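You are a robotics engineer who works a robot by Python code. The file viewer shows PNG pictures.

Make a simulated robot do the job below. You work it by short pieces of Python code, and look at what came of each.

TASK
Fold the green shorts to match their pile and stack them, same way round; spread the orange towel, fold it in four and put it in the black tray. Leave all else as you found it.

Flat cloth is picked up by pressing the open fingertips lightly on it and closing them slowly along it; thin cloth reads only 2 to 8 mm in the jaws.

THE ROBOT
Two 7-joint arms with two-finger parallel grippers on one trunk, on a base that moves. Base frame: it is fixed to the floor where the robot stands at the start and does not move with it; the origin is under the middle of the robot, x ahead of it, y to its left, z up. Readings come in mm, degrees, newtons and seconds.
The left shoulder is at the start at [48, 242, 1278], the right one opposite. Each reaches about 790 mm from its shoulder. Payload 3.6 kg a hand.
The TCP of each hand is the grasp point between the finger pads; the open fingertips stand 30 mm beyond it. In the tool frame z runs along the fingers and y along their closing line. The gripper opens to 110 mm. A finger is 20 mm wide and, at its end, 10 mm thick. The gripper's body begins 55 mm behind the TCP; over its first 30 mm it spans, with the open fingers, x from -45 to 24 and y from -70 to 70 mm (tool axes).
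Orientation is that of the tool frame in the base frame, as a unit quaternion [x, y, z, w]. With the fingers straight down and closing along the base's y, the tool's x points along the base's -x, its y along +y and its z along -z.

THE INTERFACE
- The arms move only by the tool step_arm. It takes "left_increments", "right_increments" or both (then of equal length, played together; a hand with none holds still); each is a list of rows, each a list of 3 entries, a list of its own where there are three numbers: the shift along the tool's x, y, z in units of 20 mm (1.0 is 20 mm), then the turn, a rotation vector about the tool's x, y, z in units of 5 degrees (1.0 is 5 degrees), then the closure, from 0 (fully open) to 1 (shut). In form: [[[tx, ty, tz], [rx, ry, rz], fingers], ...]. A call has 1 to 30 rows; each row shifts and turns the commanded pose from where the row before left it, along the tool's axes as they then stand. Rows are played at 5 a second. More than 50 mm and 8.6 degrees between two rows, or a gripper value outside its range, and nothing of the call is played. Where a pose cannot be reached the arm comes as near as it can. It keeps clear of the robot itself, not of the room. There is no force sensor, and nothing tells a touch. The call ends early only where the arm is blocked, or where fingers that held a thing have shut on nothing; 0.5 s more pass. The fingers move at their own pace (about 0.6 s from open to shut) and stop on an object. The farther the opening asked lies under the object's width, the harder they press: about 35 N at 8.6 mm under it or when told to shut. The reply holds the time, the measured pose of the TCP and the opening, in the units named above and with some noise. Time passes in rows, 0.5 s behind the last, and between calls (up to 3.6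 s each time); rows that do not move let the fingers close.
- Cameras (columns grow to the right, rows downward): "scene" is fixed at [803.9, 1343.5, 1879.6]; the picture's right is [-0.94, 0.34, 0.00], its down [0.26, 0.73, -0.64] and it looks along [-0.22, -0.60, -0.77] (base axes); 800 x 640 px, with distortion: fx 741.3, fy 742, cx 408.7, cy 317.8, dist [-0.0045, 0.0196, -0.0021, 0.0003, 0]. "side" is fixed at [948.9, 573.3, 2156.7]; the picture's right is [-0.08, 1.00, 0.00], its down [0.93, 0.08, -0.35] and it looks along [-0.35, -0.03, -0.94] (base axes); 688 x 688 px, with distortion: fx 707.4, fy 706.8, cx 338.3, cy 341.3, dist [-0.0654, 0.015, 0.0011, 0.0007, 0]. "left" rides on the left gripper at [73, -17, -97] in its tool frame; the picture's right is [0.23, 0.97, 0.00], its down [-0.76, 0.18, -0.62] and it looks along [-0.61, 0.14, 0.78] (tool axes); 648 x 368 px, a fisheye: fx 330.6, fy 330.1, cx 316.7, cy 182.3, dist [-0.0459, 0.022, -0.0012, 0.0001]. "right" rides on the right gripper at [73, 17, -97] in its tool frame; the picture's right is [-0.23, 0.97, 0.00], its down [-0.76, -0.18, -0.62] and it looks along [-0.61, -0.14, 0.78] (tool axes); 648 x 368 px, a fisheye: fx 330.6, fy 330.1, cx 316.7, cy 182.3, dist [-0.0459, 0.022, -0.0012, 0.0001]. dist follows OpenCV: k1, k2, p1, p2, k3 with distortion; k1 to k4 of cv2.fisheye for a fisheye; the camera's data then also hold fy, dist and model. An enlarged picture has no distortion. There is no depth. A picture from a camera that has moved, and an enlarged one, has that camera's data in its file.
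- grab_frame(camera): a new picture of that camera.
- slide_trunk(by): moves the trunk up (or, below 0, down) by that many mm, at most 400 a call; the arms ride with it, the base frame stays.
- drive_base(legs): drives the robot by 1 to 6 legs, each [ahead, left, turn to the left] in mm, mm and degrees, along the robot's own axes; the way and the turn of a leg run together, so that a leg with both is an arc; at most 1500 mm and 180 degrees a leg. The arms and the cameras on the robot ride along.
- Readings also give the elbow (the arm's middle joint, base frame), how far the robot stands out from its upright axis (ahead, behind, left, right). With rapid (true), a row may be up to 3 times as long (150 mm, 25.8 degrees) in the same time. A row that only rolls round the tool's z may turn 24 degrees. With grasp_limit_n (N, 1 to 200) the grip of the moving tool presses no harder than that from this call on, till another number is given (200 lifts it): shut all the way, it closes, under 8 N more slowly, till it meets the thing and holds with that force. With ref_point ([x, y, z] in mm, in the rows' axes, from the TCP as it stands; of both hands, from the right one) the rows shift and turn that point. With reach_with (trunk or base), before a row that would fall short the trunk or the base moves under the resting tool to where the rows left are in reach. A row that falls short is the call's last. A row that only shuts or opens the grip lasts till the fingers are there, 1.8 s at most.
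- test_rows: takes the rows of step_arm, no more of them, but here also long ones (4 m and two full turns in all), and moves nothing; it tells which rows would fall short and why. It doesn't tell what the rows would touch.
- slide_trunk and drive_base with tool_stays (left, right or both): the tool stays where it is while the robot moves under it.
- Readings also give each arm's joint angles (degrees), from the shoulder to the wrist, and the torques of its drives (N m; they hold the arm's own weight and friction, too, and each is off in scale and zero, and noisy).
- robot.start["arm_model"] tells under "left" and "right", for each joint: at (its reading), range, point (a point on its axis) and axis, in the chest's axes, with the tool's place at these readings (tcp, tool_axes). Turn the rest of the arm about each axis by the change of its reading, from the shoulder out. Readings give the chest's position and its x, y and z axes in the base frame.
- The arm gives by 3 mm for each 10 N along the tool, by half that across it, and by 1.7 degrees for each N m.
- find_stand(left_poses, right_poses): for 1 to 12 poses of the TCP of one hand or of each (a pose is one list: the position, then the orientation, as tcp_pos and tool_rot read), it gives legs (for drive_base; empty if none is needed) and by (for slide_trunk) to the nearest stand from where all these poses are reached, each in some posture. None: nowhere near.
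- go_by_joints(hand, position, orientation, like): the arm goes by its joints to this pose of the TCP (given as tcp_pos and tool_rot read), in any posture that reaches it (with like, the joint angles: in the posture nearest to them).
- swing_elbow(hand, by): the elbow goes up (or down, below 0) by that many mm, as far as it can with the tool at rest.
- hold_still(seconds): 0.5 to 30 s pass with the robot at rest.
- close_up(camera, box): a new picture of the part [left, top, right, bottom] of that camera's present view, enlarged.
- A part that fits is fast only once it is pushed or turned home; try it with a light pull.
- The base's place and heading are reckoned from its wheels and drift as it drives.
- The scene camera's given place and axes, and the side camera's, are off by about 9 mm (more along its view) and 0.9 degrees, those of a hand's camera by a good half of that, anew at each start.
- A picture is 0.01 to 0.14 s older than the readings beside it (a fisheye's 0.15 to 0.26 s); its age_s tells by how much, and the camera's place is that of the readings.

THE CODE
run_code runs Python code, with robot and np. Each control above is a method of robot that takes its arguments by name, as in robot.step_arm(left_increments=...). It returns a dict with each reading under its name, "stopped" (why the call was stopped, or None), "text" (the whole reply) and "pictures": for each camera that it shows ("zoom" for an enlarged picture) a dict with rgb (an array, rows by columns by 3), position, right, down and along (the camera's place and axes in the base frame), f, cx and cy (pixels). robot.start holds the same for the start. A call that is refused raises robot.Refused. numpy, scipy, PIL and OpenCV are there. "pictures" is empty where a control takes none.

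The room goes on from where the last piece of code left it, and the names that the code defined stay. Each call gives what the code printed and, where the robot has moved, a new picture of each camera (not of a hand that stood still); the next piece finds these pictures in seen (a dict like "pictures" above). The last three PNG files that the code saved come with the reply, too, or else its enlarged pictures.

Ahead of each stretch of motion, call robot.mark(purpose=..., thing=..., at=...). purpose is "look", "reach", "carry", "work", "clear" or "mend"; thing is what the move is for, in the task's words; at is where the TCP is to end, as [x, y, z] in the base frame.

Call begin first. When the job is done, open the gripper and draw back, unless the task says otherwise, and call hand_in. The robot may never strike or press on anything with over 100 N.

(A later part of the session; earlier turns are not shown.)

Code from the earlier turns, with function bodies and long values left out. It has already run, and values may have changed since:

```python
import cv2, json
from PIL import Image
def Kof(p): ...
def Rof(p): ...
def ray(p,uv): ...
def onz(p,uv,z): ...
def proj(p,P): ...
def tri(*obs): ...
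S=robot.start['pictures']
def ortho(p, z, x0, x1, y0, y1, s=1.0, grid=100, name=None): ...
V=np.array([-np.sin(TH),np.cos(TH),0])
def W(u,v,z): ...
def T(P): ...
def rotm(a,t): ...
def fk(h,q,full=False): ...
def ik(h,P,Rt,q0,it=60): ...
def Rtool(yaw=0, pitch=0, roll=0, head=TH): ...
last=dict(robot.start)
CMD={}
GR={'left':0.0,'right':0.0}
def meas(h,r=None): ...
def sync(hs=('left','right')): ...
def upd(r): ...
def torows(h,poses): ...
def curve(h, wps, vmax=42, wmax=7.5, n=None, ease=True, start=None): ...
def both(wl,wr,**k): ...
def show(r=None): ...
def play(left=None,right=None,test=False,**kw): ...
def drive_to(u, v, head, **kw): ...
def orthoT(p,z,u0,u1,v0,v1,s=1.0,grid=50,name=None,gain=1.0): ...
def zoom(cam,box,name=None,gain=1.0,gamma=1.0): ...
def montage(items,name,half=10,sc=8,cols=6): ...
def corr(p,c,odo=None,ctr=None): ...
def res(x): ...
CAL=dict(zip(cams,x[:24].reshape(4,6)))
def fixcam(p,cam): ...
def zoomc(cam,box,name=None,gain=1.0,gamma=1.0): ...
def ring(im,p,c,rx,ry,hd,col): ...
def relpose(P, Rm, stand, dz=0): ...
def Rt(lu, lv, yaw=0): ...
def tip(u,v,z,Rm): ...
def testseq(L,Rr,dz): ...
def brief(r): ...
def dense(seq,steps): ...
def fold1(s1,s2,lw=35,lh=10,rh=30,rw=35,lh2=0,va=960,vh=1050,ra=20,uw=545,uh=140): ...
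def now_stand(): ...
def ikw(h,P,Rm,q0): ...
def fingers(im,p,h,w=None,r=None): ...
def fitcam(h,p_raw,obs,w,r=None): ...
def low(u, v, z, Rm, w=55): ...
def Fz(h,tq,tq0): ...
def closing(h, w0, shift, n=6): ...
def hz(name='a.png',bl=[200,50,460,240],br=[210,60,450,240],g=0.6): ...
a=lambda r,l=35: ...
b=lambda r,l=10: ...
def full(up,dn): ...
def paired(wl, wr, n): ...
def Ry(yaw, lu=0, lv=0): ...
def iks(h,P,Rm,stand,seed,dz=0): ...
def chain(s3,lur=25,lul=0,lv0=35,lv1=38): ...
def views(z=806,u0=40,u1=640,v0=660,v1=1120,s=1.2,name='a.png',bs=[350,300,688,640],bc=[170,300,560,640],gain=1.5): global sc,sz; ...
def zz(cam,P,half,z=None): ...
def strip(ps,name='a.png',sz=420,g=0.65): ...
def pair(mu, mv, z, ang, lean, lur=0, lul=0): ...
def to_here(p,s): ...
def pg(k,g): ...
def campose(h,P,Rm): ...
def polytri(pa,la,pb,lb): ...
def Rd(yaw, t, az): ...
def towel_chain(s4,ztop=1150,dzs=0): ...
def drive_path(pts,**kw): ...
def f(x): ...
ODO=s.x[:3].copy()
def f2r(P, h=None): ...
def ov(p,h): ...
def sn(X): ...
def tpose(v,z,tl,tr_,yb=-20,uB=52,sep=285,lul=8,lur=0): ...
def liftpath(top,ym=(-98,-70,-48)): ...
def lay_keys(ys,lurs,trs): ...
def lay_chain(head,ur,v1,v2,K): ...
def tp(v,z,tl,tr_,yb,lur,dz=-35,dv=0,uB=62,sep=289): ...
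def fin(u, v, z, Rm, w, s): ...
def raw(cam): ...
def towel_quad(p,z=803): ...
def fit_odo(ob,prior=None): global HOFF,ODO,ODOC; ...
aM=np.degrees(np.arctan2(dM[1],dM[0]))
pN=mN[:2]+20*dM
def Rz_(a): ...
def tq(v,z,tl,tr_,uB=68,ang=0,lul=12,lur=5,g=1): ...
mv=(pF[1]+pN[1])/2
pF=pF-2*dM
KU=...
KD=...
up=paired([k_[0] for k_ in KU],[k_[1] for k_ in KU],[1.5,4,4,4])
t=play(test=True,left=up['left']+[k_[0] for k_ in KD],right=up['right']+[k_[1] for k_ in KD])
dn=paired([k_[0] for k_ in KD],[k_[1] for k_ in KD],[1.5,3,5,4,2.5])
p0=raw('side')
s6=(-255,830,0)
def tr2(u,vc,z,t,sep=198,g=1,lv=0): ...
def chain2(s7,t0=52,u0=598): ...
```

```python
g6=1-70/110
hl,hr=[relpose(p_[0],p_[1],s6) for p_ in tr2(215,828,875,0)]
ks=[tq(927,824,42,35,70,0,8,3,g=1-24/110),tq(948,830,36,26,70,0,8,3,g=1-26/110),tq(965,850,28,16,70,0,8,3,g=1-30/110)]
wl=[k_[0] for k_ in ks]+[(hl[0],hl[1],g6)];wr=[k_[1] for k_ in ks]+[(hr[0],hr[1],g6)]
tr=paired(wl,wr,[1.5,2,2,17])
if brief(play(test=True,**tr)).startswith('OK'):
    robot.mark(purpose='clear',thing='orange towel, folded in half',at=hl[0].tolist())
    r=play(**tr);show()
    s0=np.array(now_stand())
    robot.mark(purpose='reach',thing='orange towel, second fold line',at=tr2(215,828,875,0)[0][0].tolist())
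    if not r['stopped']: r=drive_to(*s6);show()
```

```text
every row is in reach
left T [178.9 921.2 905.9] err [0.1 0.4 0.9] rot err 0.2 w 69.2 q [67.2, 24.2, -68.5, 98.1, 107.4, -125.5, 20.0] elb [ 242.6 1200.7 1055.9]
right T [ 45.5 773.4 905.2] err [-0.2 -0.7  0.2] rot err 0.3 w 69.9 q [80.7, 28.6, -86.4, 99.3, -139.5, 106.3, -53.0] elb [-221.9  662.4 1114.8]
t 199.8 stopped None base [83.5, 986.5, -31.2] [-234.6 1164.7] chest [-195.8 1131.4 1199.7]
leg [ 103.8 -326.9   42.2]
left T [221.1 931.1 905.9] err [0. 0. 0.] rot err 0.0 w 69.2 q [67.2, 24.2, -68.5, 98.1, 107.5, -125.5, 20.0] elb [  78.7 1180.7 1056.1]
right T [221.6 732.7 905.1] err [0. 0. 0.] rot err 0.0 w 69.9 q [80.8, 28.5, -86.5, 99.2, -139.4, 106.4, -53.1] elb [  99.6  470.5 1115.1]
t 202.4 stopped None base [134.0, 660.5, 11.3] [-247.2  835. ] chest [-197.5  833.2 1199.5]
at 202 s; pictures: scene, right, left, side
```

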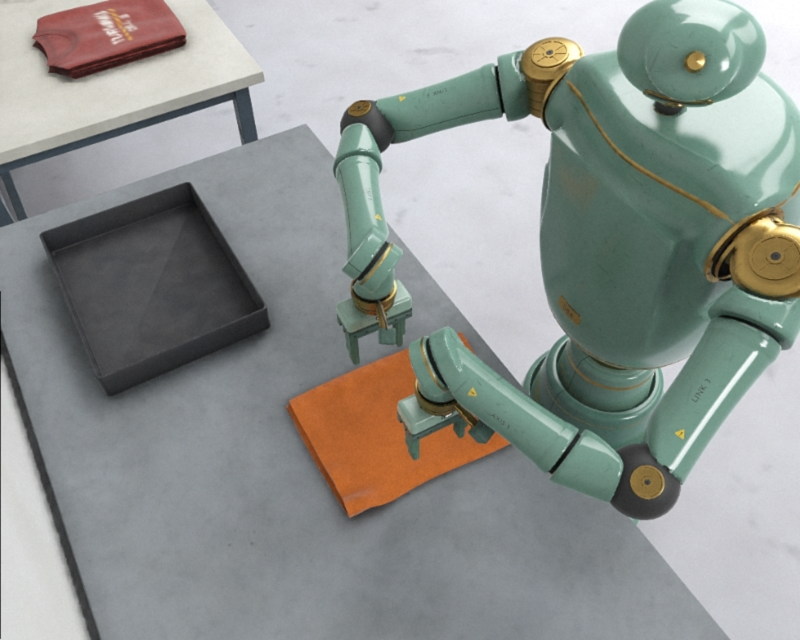

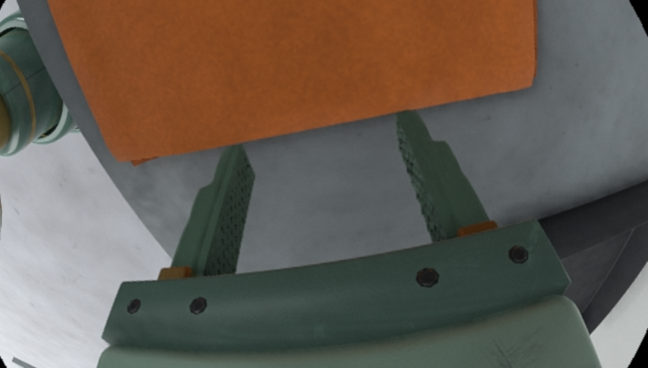

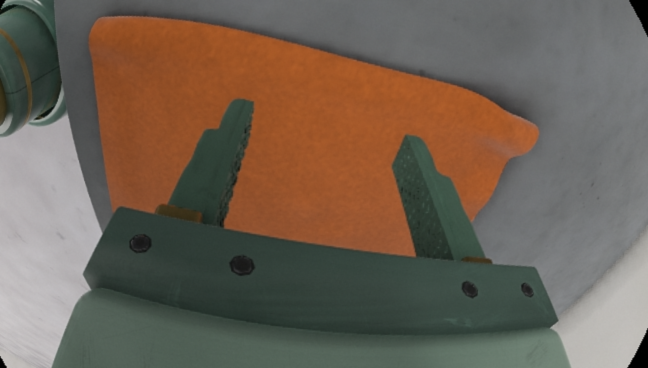

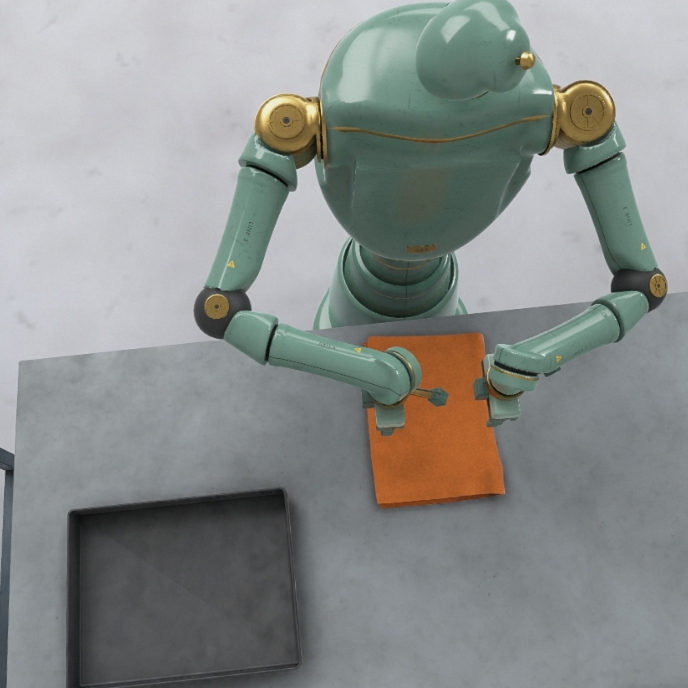

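```python
sdz=corr(zoom('side',[340,320,540,520]),CAL['side'])
Q2=towel_quad(sdz,806);print(Q2)
pL=fixcam(seen['left'],'left');pR=fixcam(seen['right'],'right')
Image.fromarray(np.hstack([orthoT(pL,811,0,430,660,1000,1.3),orthoT(pR,803,0,430,660,1000,1.3),orthoT(sdz,806,0,430,660,1000,1.3)])).save('b.png')
print('R',T(onz(pR,[(117,162),(533,87),(320,127)],802)));print('L',T(onz(pL,[(92,22),(538,130),(320,49)],812)))
```

```text
[[379.  931.9]
 [370.5 691.3]
 [ 37.7 714.2]
 [ 55.9 945.1]]
R [[ 44.4 717.4 802. ]
 [382.2 706.7 802. ]
 [216.1 702.8 802. ]]
L [[ 57.1 952.7 812. ]
 [390.8 947.8 812. ]
 [212.5 953.5 812. ]]
at 202 s; pictures: b.png
```

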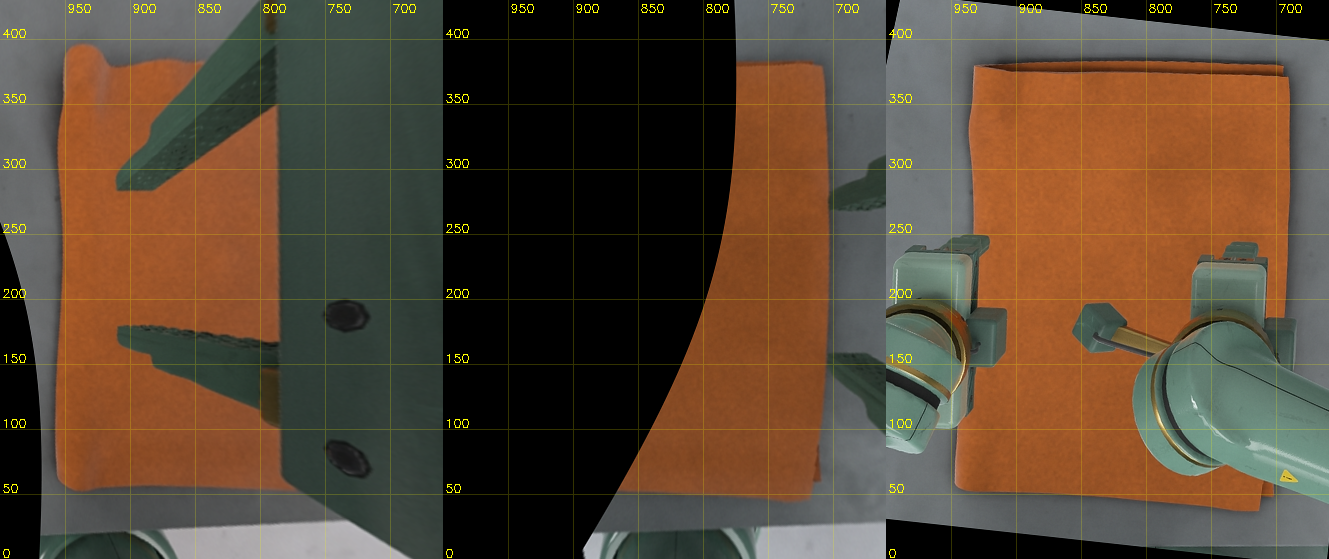

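```python
R9=Ry(-90);pl_=(220,930);pr2=(217,727)
robot.mark(purpose='reach',thing='orange towel, second fold line',at=tip(*pl_,807,R9).tolist())
tq0={h:last[h+'_joint torques'] for h in GR}
r=play(left=[(tip(*pl_,z,R9),R9,g6) for z in (862,842,826,816,810,806)],right=[(tip(*pr2,z,R9),R9,g6) for z in (860,838,821,810,804,800)]);show()
print({h:round(Fz(h,last[h+'_joint torques'],tq0[h]),1) for h in GR})
ez={h:(meas(h)[0]-CMD[h][0])[2] for h in GR}
if all(1.5<e<6 for e in ez.values()):
    robot.mark(purpose='work',thing='orange towel, pinch the second fold line',at=CMD['left'][0].tolist())
    r=play(left=closing('left',70,0*V)[:-1],right=closing('right',70,0*V)[:-1]);show()
```

```text
left T [219.7 930.1 838.8] err [-0.3  0.1  2.8] rot err 0.2 w 69.2 q [58.8, 22.3, -67.9, 92.4, 93.9, -117.3, 10.4] elb [  58.4 1170.4 1017.9]
right T [216.7 727.1 832.7] err [-0.3  0.1  2.7] rot err 0.2 w 69.9 q [73.0, 27.8, -88.7, 94.3, -142.7, 97.8, -51.4] elb [  87.2  474.  1077.1]
t 204.0 stopped None base [134.0, 660.4, 11.3] [-247.2  834.9] chest [-198.5  833.5 1199.8]
{'left': 6.6, 'right': 6.8}
left T [219.7 930.1 838.7] err [-0.3  0.1  2.7] rot err 0.5 w 9.9 q [58.8, 22.5, -67.8, 92.6, 93.7, -117.0, 10.3] elb [  57.6 1171.5 1018. ]
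right T [216.8 727.2 832.7] err [-0.2  0.2  2.7] rot err 0.2 w 12.2 q [73.1, 27.8, -88.9, 94.2, -142.7, 97.9, -51.4] elb [  87.2  474.  1077.1]
t 207.1 stopped None base [134.0, 660.4, 11.3] [-247.2  834.9] chest [-198.4  833.6 1199.6]
at 207 s; pictures: scene, right, left, side
```

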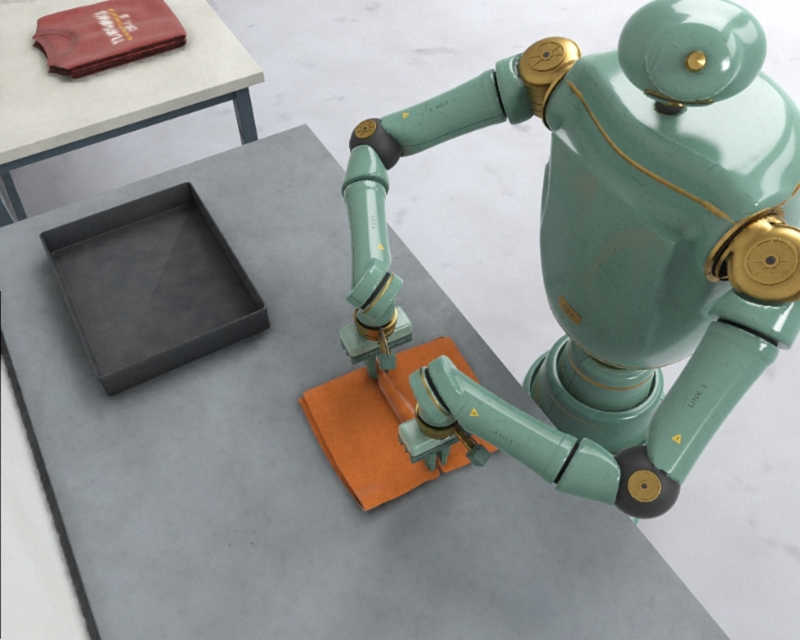

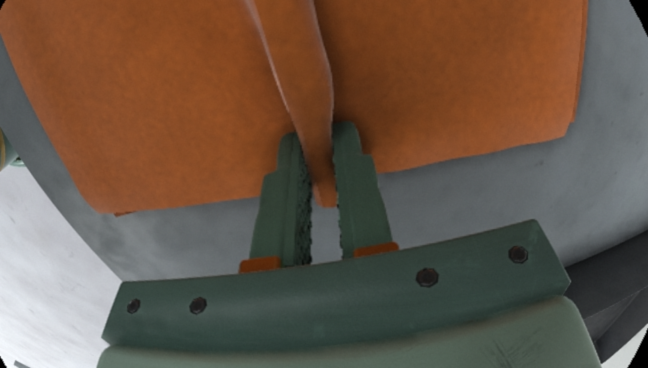

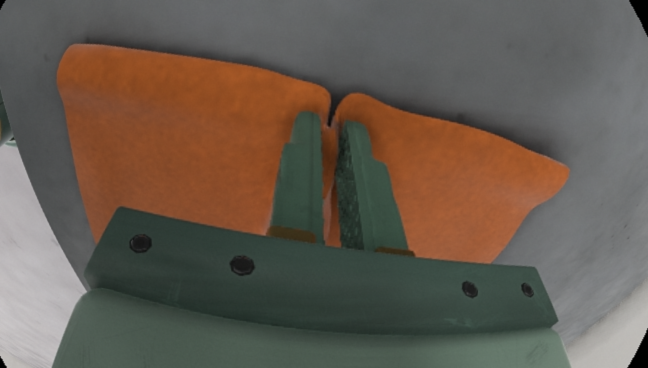

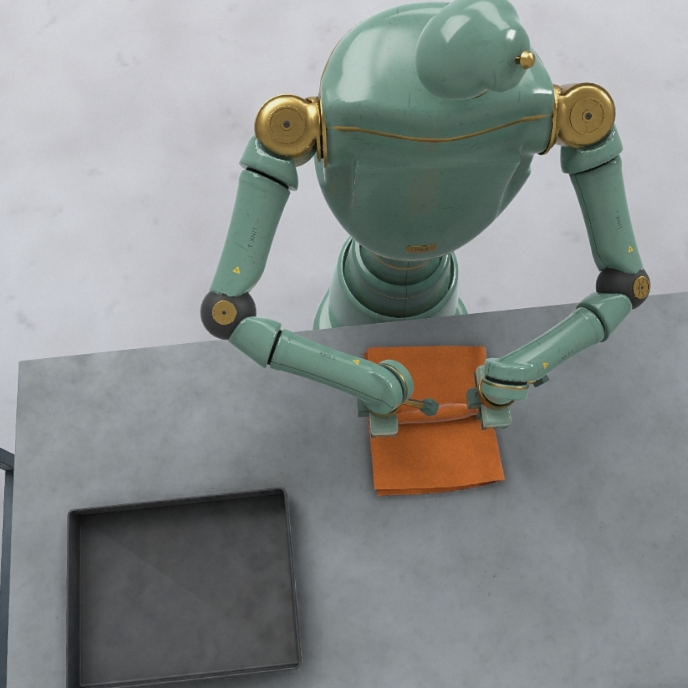

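```python
C2=[W(q_[0],q_[1],807) for q_ in Q2]
fit_odo([('left',pL,W(379,931.9,818),(536,128)),('left',pL,W(55.9,945.1,812),(92,22)),('right',pR,C2[1],(533,87)),('right',pR,C2[2],(117,162))],prior=[5,12,-2.6])
g_=T(f2r(W(-190,340,0)));s7=(g_[0],g_[1],-ODO[2]);print(s7)
def trf(u,vc,z,t,sep=201,g=1):
    # poses given in the fixed cameras' table frame
    Rm=Rz_(-ODO[2])@Ry(-90,t,0)
    return tuple((f2r(W(u,vc+s*sep/2,z))-30*Rm[:,2],Rm,g) for s in (1,-1))
e_=[to_here(p_,s7) for p_ in trf(590,325,1025,52)];print(T(e_[0][0]),T(e_[1][0]))
ks=[tr2(220,828.5,835,0,201),tr2(240,828,930,12,201),tr2(360,824,1005,32,201)]
tr=paired([k_[0] for k_ in ks]+[e_[0]],[k_[1] for k_ in ks]+[e_[1]],[1.5,3,4.5,5.5])
lay=[trf(596,325,950,52),trf(525,325,885,42),trf(440,325,828,28),trf(412,325,875,20)]
t=play(test=True,left=tr['left']+[to_here(k_[0],s7) for k_ in lay],right=tr['right']+[to_here(k_[1],s7) for k_ in lay])
if brief(t).startswith('OK'):
    robot.mark(purpose='work',thing='orange towel, second fold',at=e_[0][0].tolist())
    r=play(**tr);show()
    strip([zz('scene',W(520,815,950),110),zz('side',W(520,815,950),100)],'a.png',480,0.85)
```

```text
[-5.9  3.9 -2.1 -0.4 -1.2 -0.6 -0.1  0.9  2. ] res 0.7
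(np.float64(-166.95314601688517), np.float64(337.66532164816573), np.float64(2.0715611730472645))
[ 508.7  924.4 1043.5] [ 509.7  723.4 1043.5]
every row is in reach
left T [ 508.2  925.  1044.5] err [-0.4  0.6  1. ] rot err 0.4 w 9.2 q [82.0, 7.1, -62.6, 54.4, 46.6, -72.6, -22.7] elb [ 124.5 1090.3 1125. ]
right T [ 509.8  723.4 1043.7] err [0.1 0.  0.2] rot err 0.3 w 8.8 q [96.4, 14.3, -95.0, 57.7, -148.3, 60.3, -44.9] elb [ 132.5  545.8 1187.1]
t 210.6 stopped None base [134.0, 660.4, 11.3] [-247.2  834.9] chest [-197.9  833.7 1199.9]
at 211 s; pictures: scene, right, left, side, a.png
```

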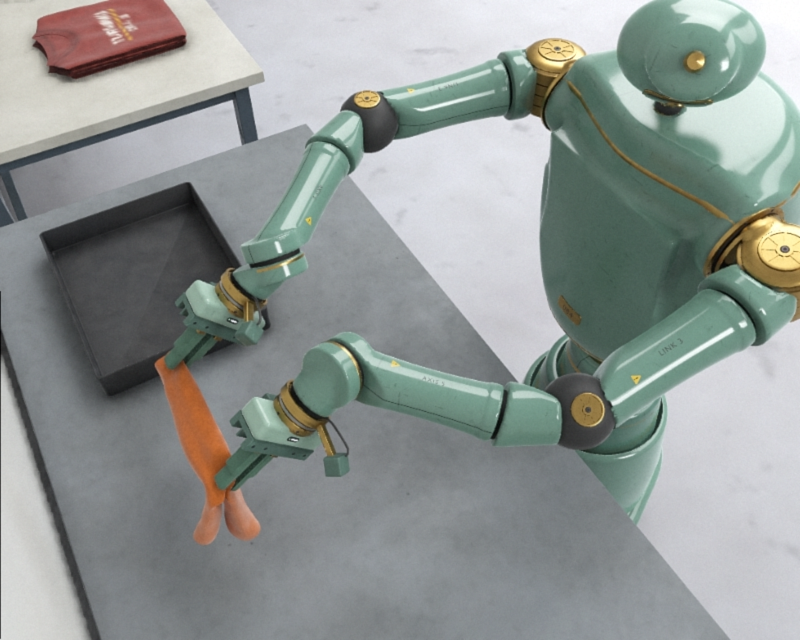

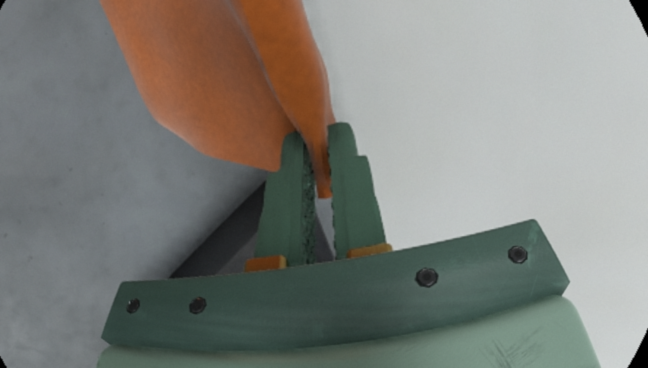

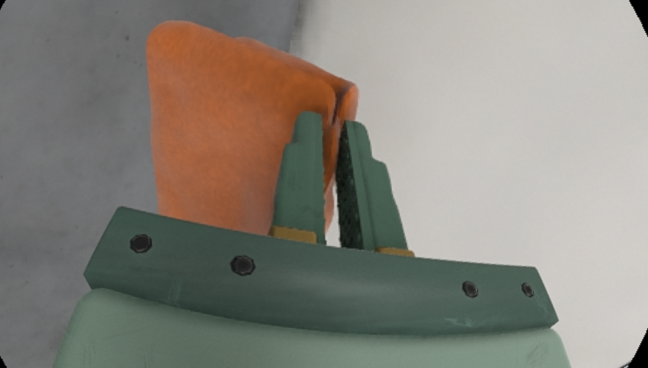

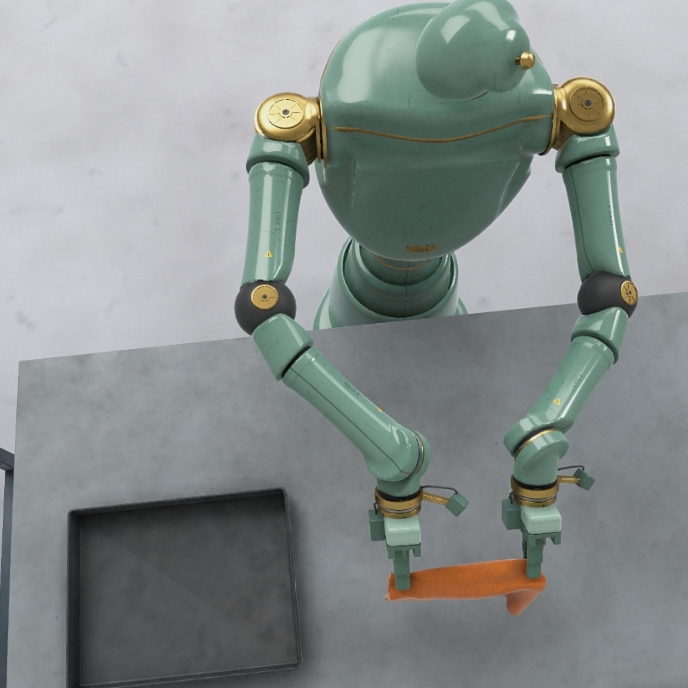

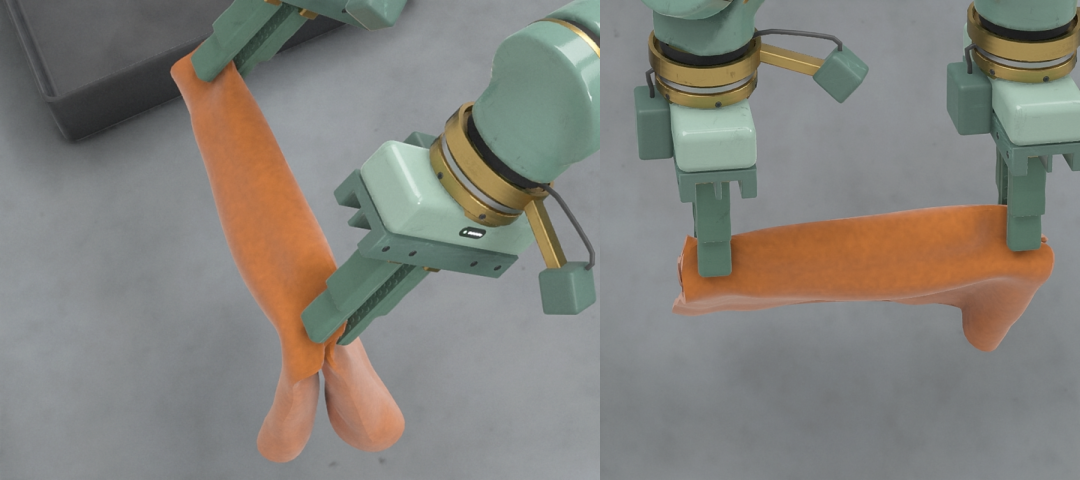

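```python
robot.mark(purpose='carry',thing='orange towel to the black tray',at=trf(590,325,1025,52)[0][0].tolist())
r=drive_to(*s7);show()
a1=zoomc('side',[40,470,330,688]);a2=zoomc('scene',[20,60,290,400])
def ov2(p):
    im=np.clip(255*(p['rgb']/255.)**0.7,0,255).astype(np.uint8).copy()
    for h in GR:
        P,Rm=meas(h);w=last[h+'_grip_width']
        for s in (1,-1):
            pts=np.array([[-10,s*w/2,30],[10,s*w/2,30],[10,s*(w/2+10),30],[-10,s*(w/2+10),30]])@Rm.T+P
            cv2.polylines(im,[proj(p,pts).round().astype(np.int32)],True,(255,0,0),1)
    return cv2.resize(im,(int(600*im.shape[1]/im.shape[0]),600),interpolation=cv2.INTER_AREA)
Image.fromarray(np.hstack([ov2(a1),ov2(a2)])).save('a.png')
```

```text
leg [  70.  -498.8    1.8]
left T [ 583.   453.5 1043.1] err [0. 0. 0.] rot err 0.0 w 9.2 q [81.8, 7.2, -62.8, 54.6, 46.1, -72.3, -22.5] elb [ 193.5  607.2 1124.1]
right T [ 590.7  252.2 1042.5] err [0. 0. 0.] rot err 0.0 w 8.8 q [96.3, 14.3, -95.1, 57.9, -148.7, 60.3, -44.5] elb [ 220.1   62.1 1187. ]
t 215.4 stopped None base [306.2, 187.9, 13.2] [-168.4  338.2] chest [-119.2  339.5 1199.4]
at 216 s; pictures: scene, right, left, side, a.png
```

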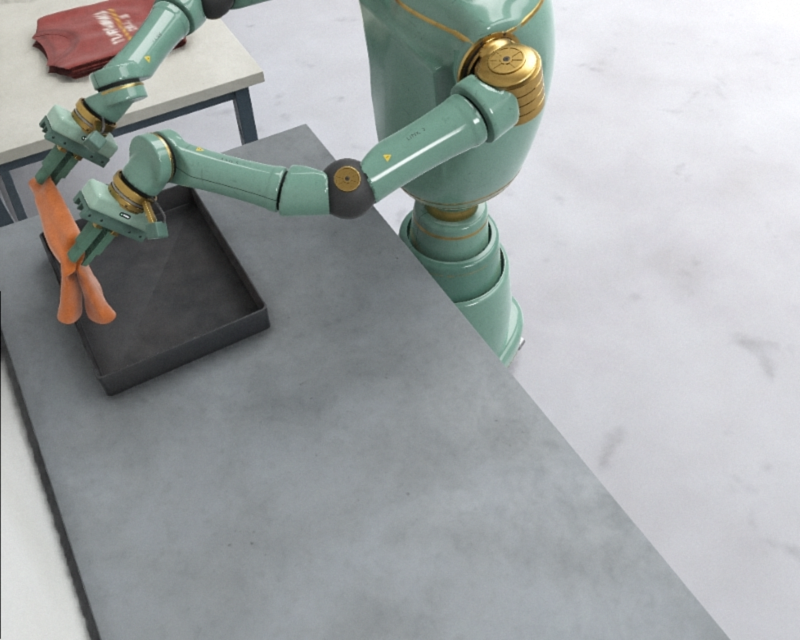

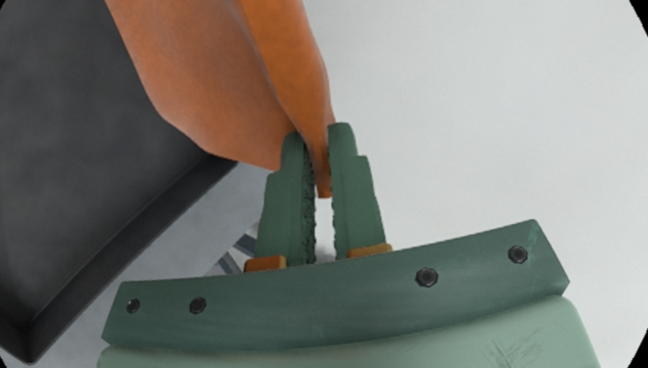

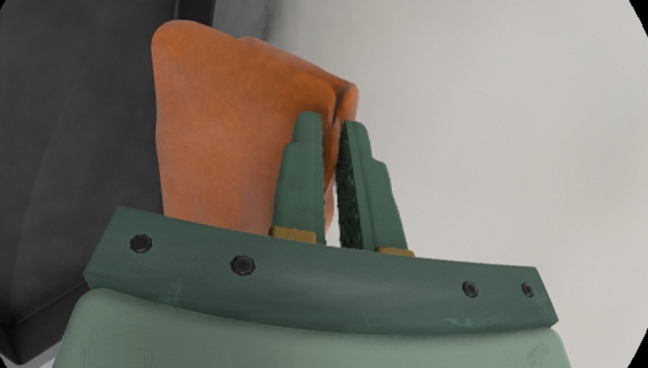

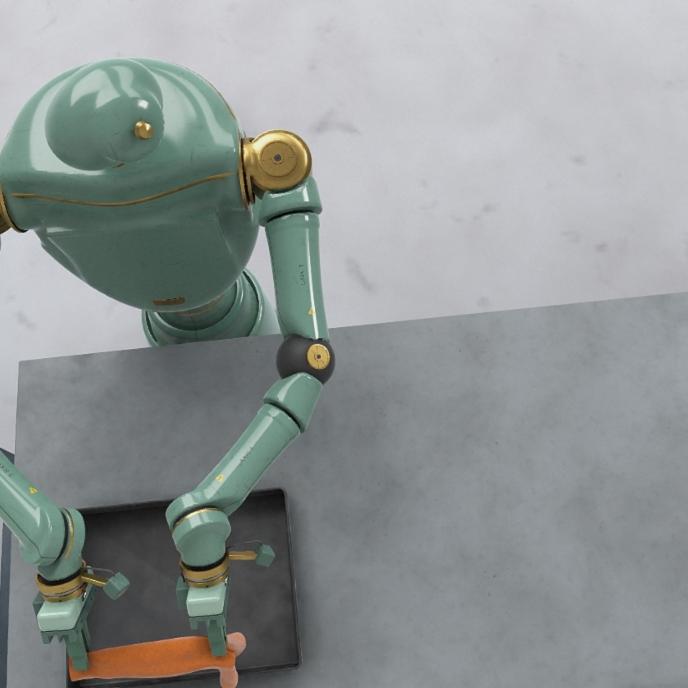

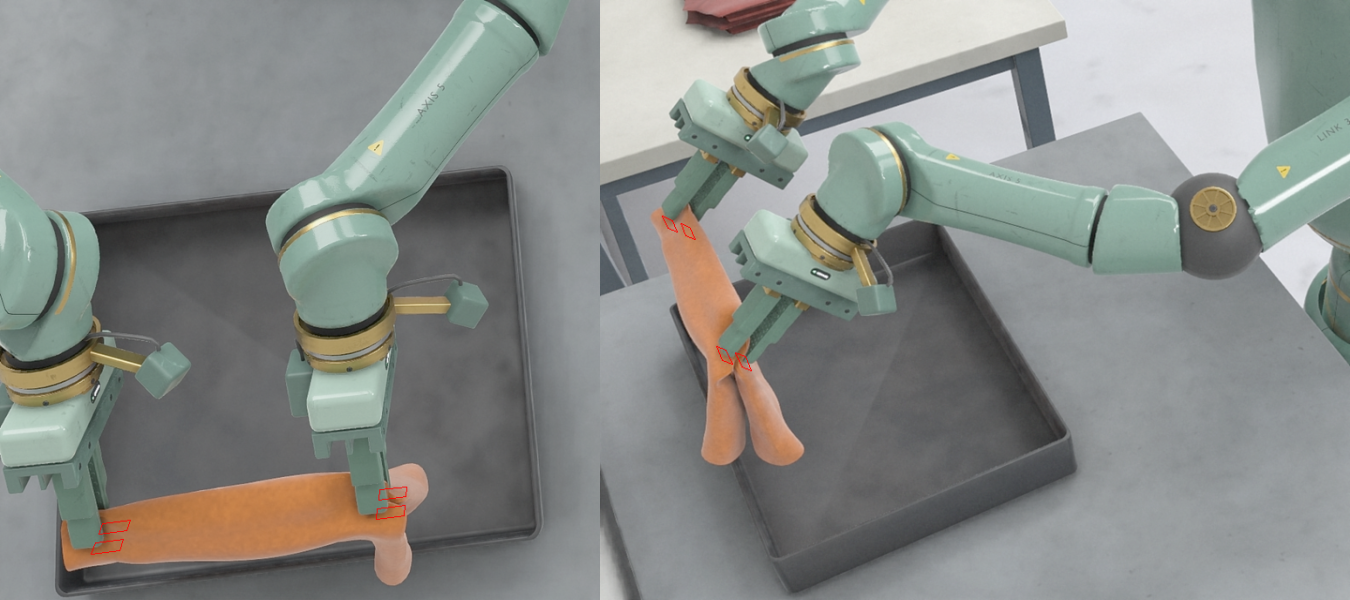

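```python
for nm,u1,u2 in (('near flap corner',(237,638),(104,318)),('far flap corner',(229,682),(69,318)),('left tip',(218,655),(74,259)),('right tip',(82,668),(40,181))):
    X,e=tri((raw('side'),u1),(raw('scene'),u2));print(nm,T(X),e)
DV=12
lay=[trf(574,325+DV,985,50),trf(566,325+DV,948,48),trf(520,325+DV,908,42),trf(455,325+DV,858,32),trf(410,325+DV,830,25)]
tr=paired([k_[0] for k_ in lay],[k_[1] for k_ in lay],[2.5,2,3.5,4,3.5])
print(brief(play(test=True,**tr)))
```

```text
near flap corner [581.4 423.7 881.8] [5.9, 5.9]
far flap corner [639.4 408.2 897. ] [1.5, 1.5]
left tip [ 589.8  412.7 1019.9] [2.1, 2.1]
right tip [ 589.1  214.9 1033.3] [0.5, 0.5]
every row is in reach
OK every row is in reach
at 217 s; pictures: scene, side
```

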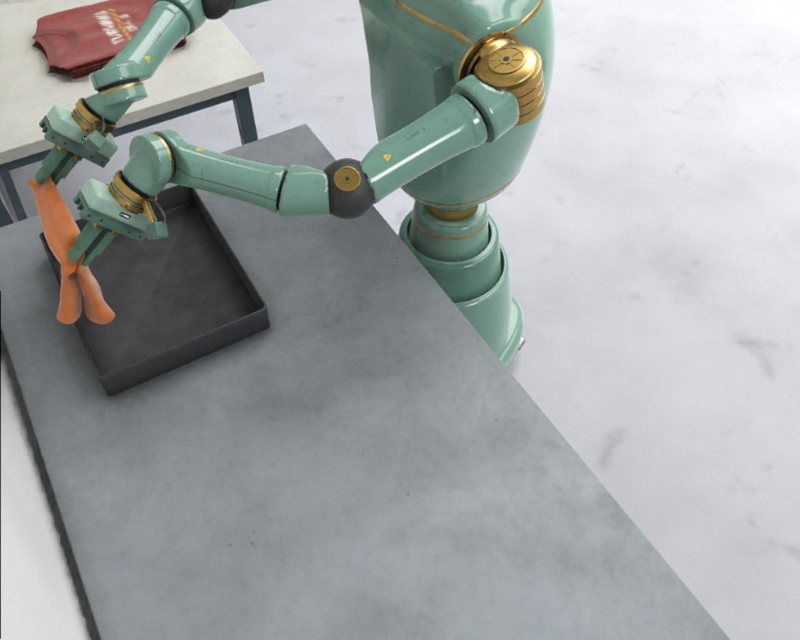

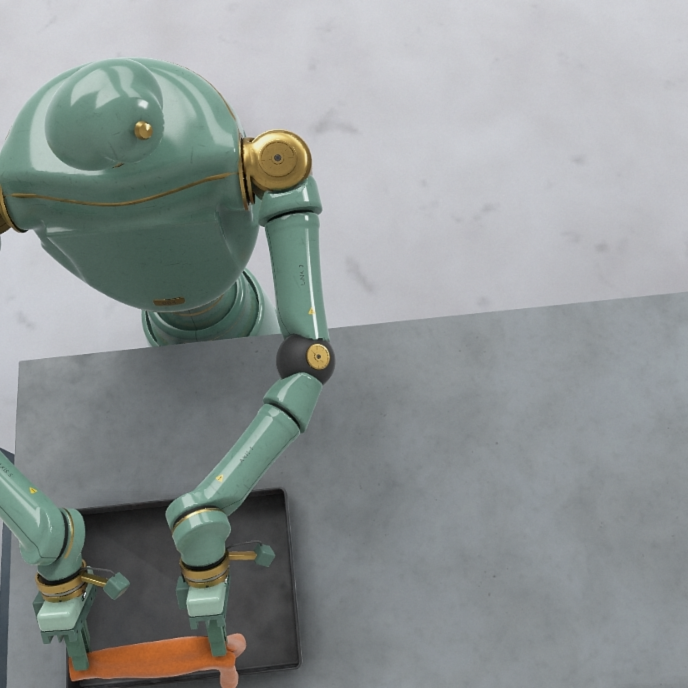

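```python
import inspect
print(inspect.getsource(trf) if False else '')
show()
DV=12
lay=[trf(566,325+DV,985,50),trf(558,325+DV,948,48),trf(520,325+DV,908,42),trf(455,325+DV,858,32),trf(410,325+DV,830,25)]
tr=paired([k[0] for k in lay],[k[1] for k in lay],[2.5,2,3.5,4,3.5])
print(brief(play(test=True,**tr)))
a=zoomc('side',[40,440,330,688]); b=zoomc('scene',[30,130,300,400])
```

```text
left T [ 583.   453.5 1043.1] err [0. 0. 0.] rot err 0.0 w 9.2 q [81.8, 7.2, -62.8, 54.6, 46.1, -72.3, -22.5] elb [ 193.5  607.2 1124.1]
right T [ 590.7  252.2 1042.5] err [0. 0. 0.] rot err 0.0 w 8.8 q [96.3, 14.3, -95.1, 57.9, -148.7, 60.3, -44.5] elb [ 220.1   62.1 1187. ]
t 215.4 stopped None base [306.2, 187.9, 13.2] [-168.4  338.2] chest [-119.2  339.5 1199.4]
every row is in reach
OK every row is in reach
at 217 s; pictures: scene, side, 414_zoom.png, 415_zoom.png
```

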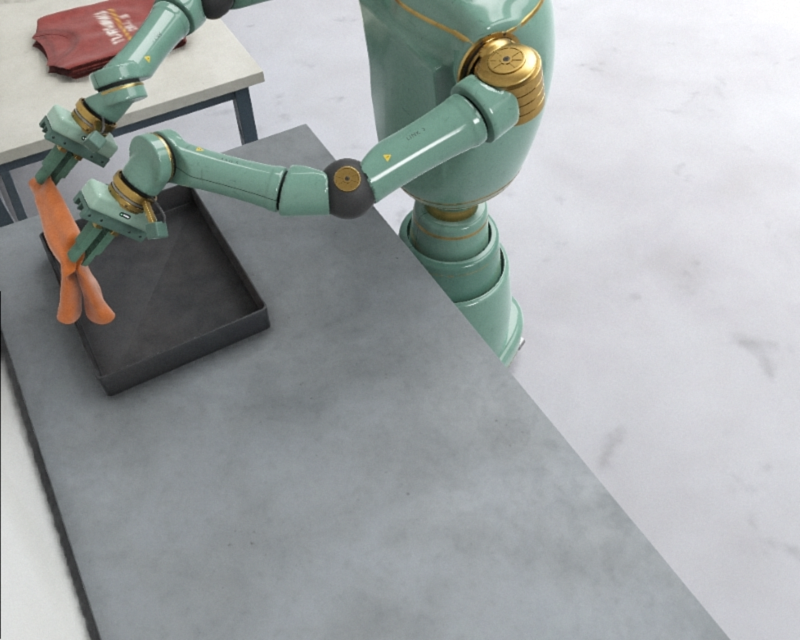

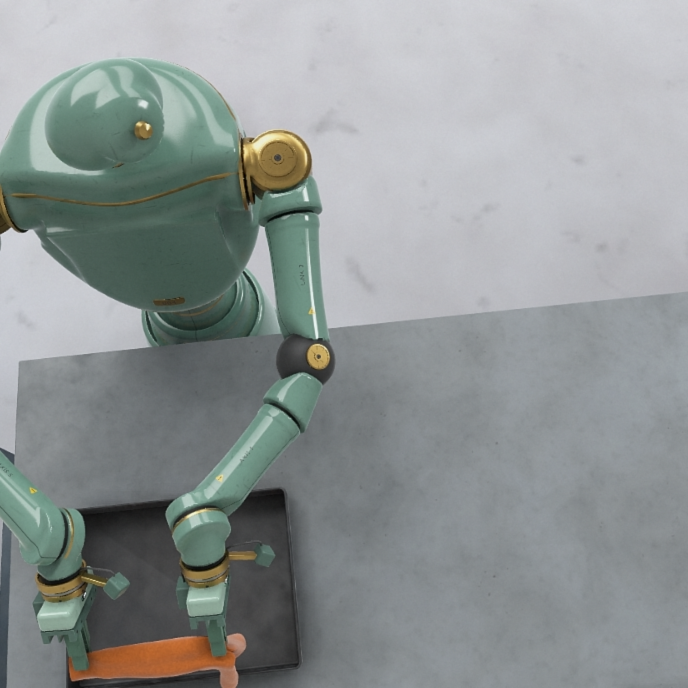

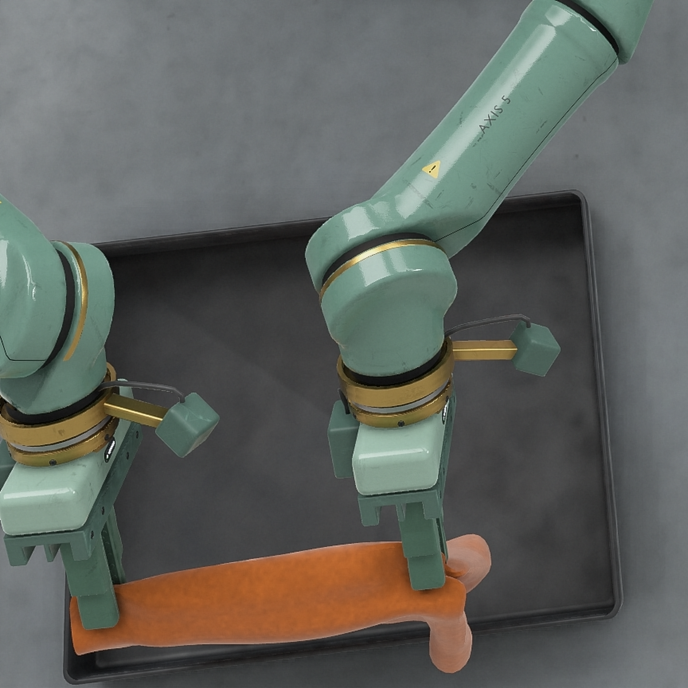

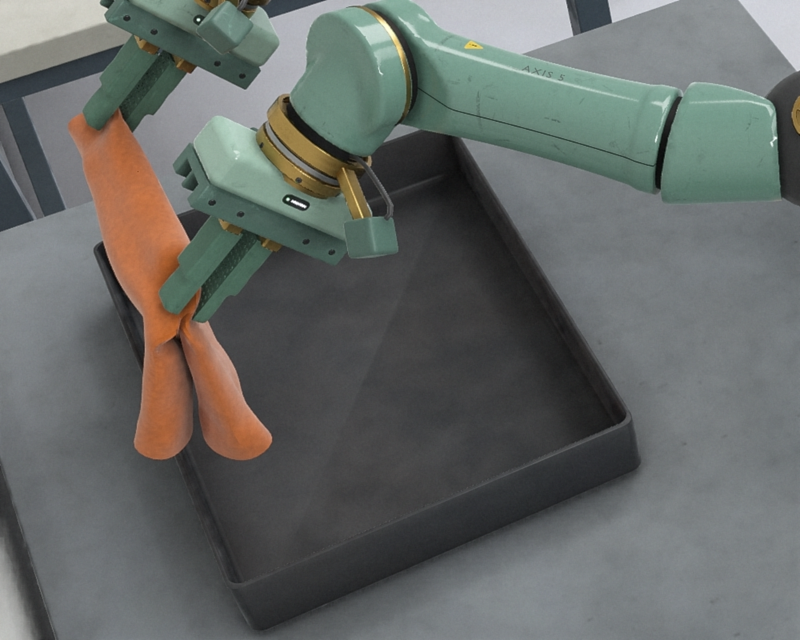

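```python
from PIL import Image
pl=robot.grab_frame(camera='left')['pictures']['left']; pr=robot.grab_frame(camera='right')['pictures']['right']
im=np.vstack([pl['rgb'],pr['rgb']])
Image.fromarray(im).resize((1296,1472),Image.LANCZOS).save('hands.png')
print(trf(410,337,830,25))
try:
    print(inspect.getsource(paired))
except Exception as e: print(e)
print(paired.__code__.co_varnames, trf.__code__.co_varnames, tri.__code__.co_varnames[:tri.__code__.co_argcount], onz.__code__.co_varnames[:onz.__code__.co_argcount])
```

```text
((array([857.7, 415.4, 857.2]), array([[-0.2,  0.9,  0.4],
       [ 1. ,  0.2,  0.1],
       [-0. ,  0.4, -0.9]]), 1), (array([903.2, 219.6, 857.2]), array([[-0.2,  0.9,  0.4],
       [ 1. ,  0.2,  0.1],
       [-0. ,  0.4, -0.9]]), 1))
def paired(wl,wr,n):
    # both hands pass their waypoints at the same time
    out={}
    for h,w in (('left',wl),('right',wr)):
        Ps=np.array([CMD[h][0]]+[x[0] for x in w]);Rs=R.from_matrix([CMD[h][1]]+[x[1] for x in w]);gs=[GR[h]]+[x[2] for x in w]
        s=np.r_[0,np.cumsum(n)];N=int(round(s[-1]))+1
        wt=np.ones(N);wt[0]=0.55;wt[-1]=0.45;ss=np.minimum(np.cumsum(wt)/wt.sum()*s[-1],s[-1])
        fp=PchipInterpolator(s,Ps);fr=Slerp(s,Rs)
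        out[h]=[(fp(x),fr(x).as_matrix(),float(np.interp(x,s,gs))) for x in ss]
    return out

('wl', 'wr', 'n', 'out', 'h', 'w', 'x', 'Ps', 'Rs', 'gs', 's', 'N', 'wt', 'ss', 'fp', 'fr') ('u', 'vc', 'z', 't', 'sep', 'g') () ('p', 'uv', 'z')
at 217 s; pictures: hands.png
```

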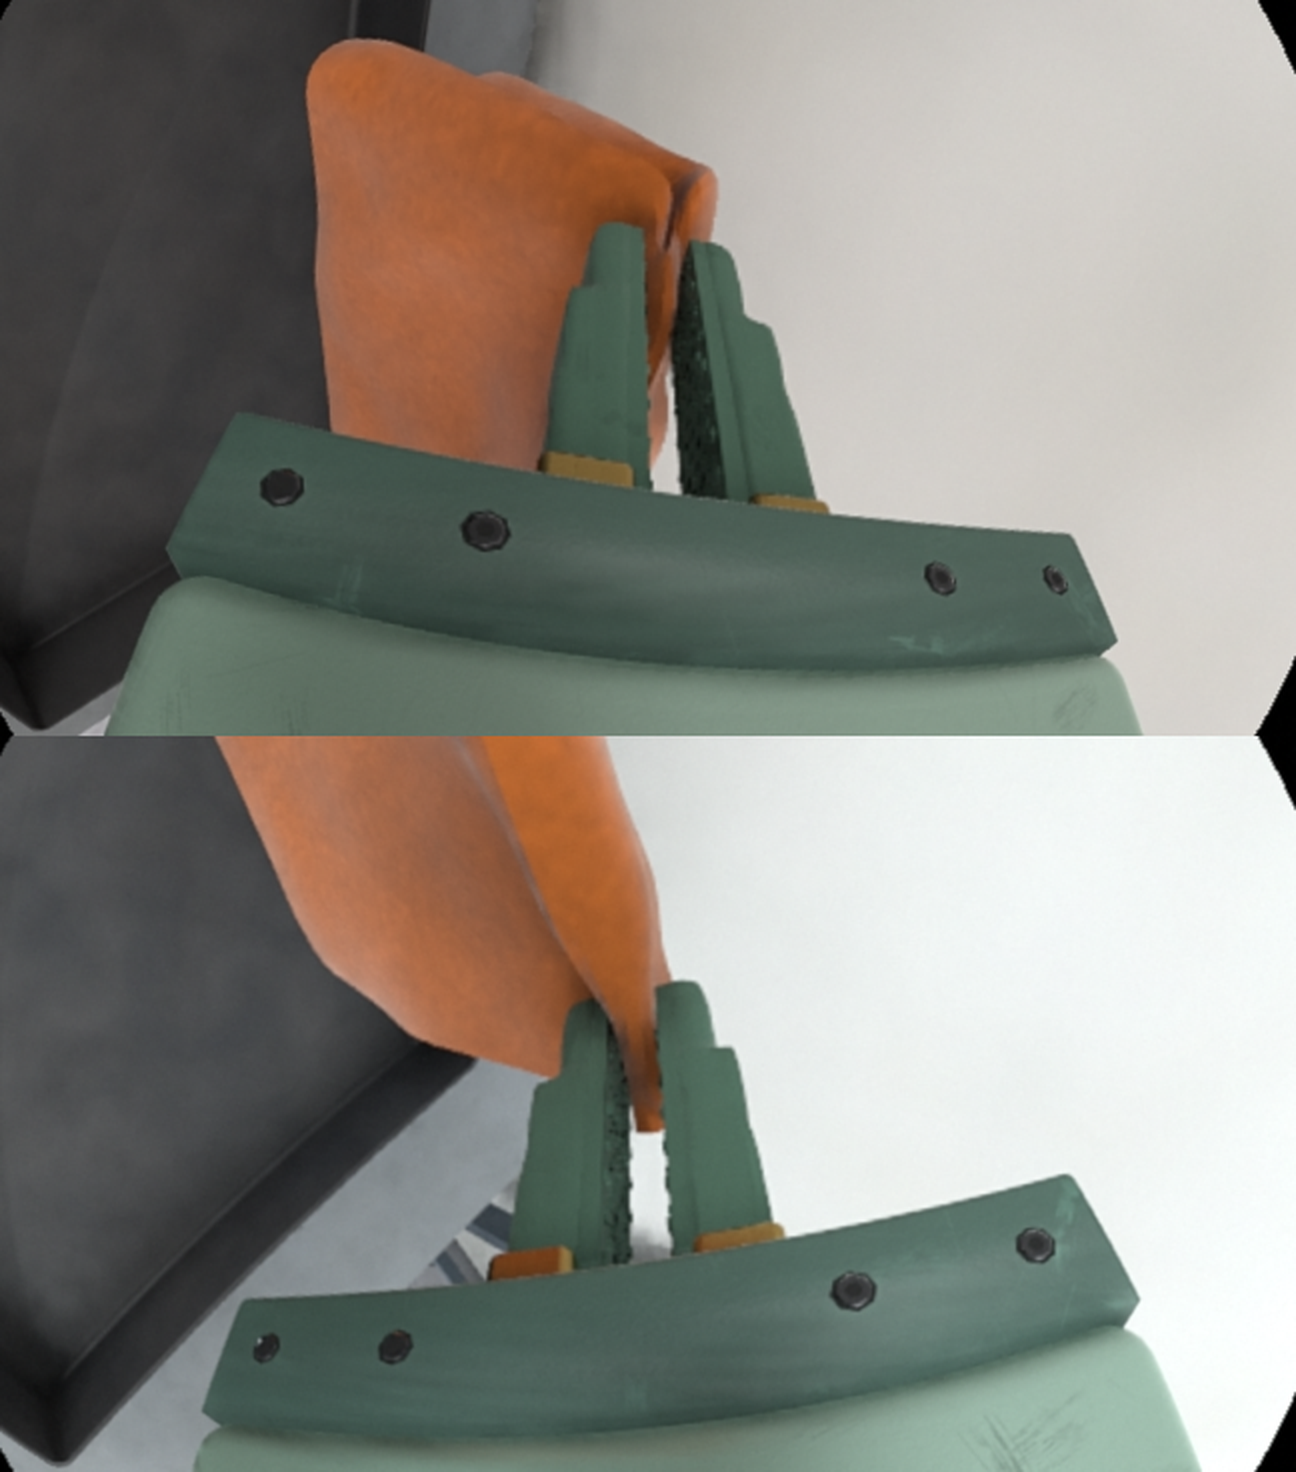

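```python
a=corr(zoom('side',[40,440,330,688]),CAL['side']); b=corr(zoom('scene',[30,130,300,400]),CAL['scene'])
for nm,ua,ub in (('near',(478,540),(264,447)),('far',(455,668),(145,452))):
    X,e=tri((a,ua),(b,ub)); print(nm,T(X).round(),e)
X,e=tri((pl,(163,28)),(b,(264,447))); print('near via left cam',T(X).round(),e)
for uv in ((160,110),(208,150),(280,170)):
    for z in (880,895): print(uv,z,T(onz(pr,uv,z)).round())
```

```text
near [575. 429. 878.] [2.0, 2.0]
far [651. 411. 900.] [0.6, 0.6]
near via left cam [575. 484. 938.] [1.2, 1.2]
(160, 110) 880 [605. 258. 880.]
(160, 110) 895 [600. 263. 895.]
(208, 150) 880 [630. 206. 880.]
(208, 150) 895 [623. 213. 895.]
(280, 170) 880 [696. 139. 880.]
(280, 170) 895 [685. 150. 895.]
at 217 s; pictures: 419_zoom.png, 420_zoom.png
```

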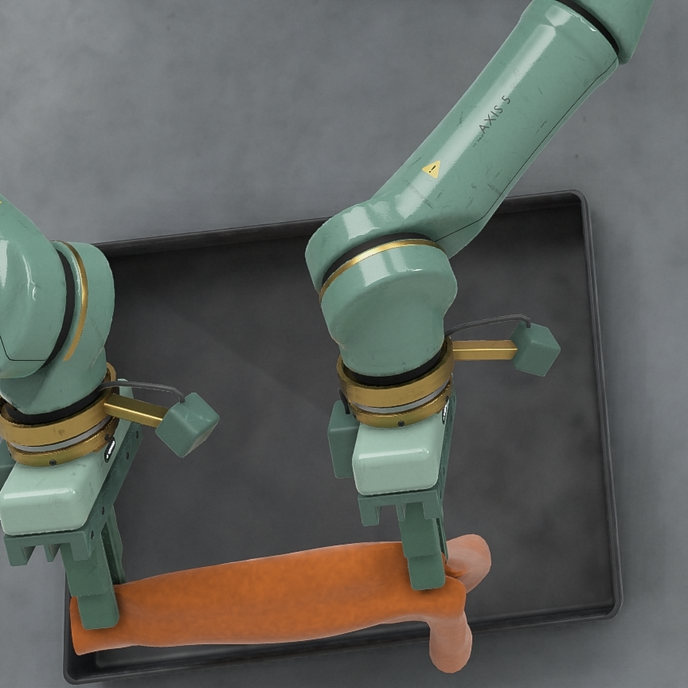

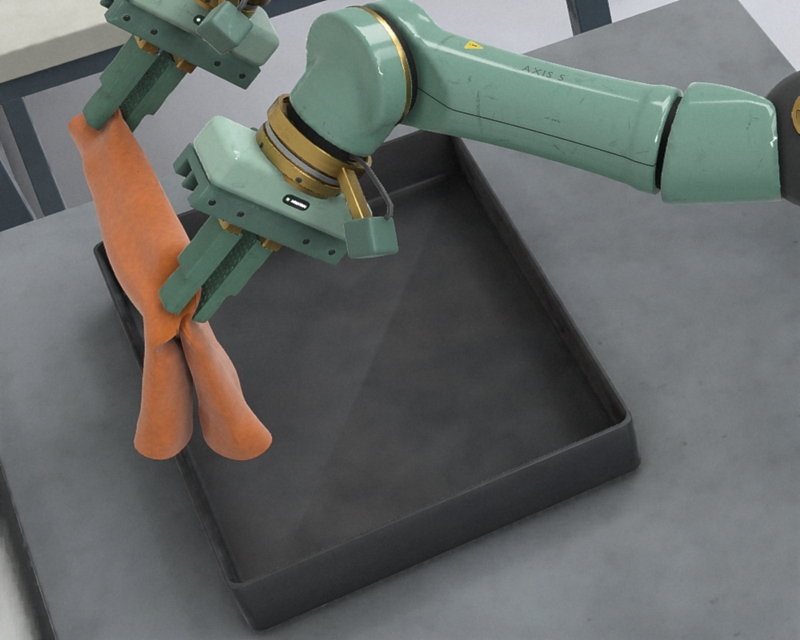

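```python
lay=[trf(570,337,988,50),trf(556,337,954,48),trf(514,337,938,44),trf(466,337,906,38),trf(427,337,864,30),trf(402,337,830,25)]
tr=paired([k[0] for k in lay],[k[1] for k in lay],[2.5,2.2,2.6,3,3,3])
res=brief(play(test=True,**tr)); print(res)
if res.startswith('OK'):
    robot.mark(purpose='carry',thing='orange towel into the black tray',at=[float(x) for x in lay[-1][0][0]])
    r=play(**tr); show()
    a=zoomc('side',[20,440,310,688]); b=zoomc('scene',[30,130,300,400])
```

```text
every row is in reach
OK every row is in reach
left T [408.  455.8 857.9] err [-0.5 -0.2  0.7] rot err 0.2 w 9.0 q [59.9, 19.0, -64.7, 84.0, 62.2, -97.0, -5.0] elb [ 134.   668.6 1020. ]
right T [415.9 255.7 858.2] err [0.2 0.6 1. ] rot err 0.2 w 8.5 q [87.9, 22.5, -106.5, 84.8, -144.0, 71.6, -33.1] elb [ 205.2   17.3 1137.2]
t 221.2 stopped None base [306.2, 187.9, 13.2] [-168.4  338.2] chest [-119.5  340.  1199.1]
at 221 s; pictures: scene, right, left, side, 423_zoom.png, 424_zoom.png
```

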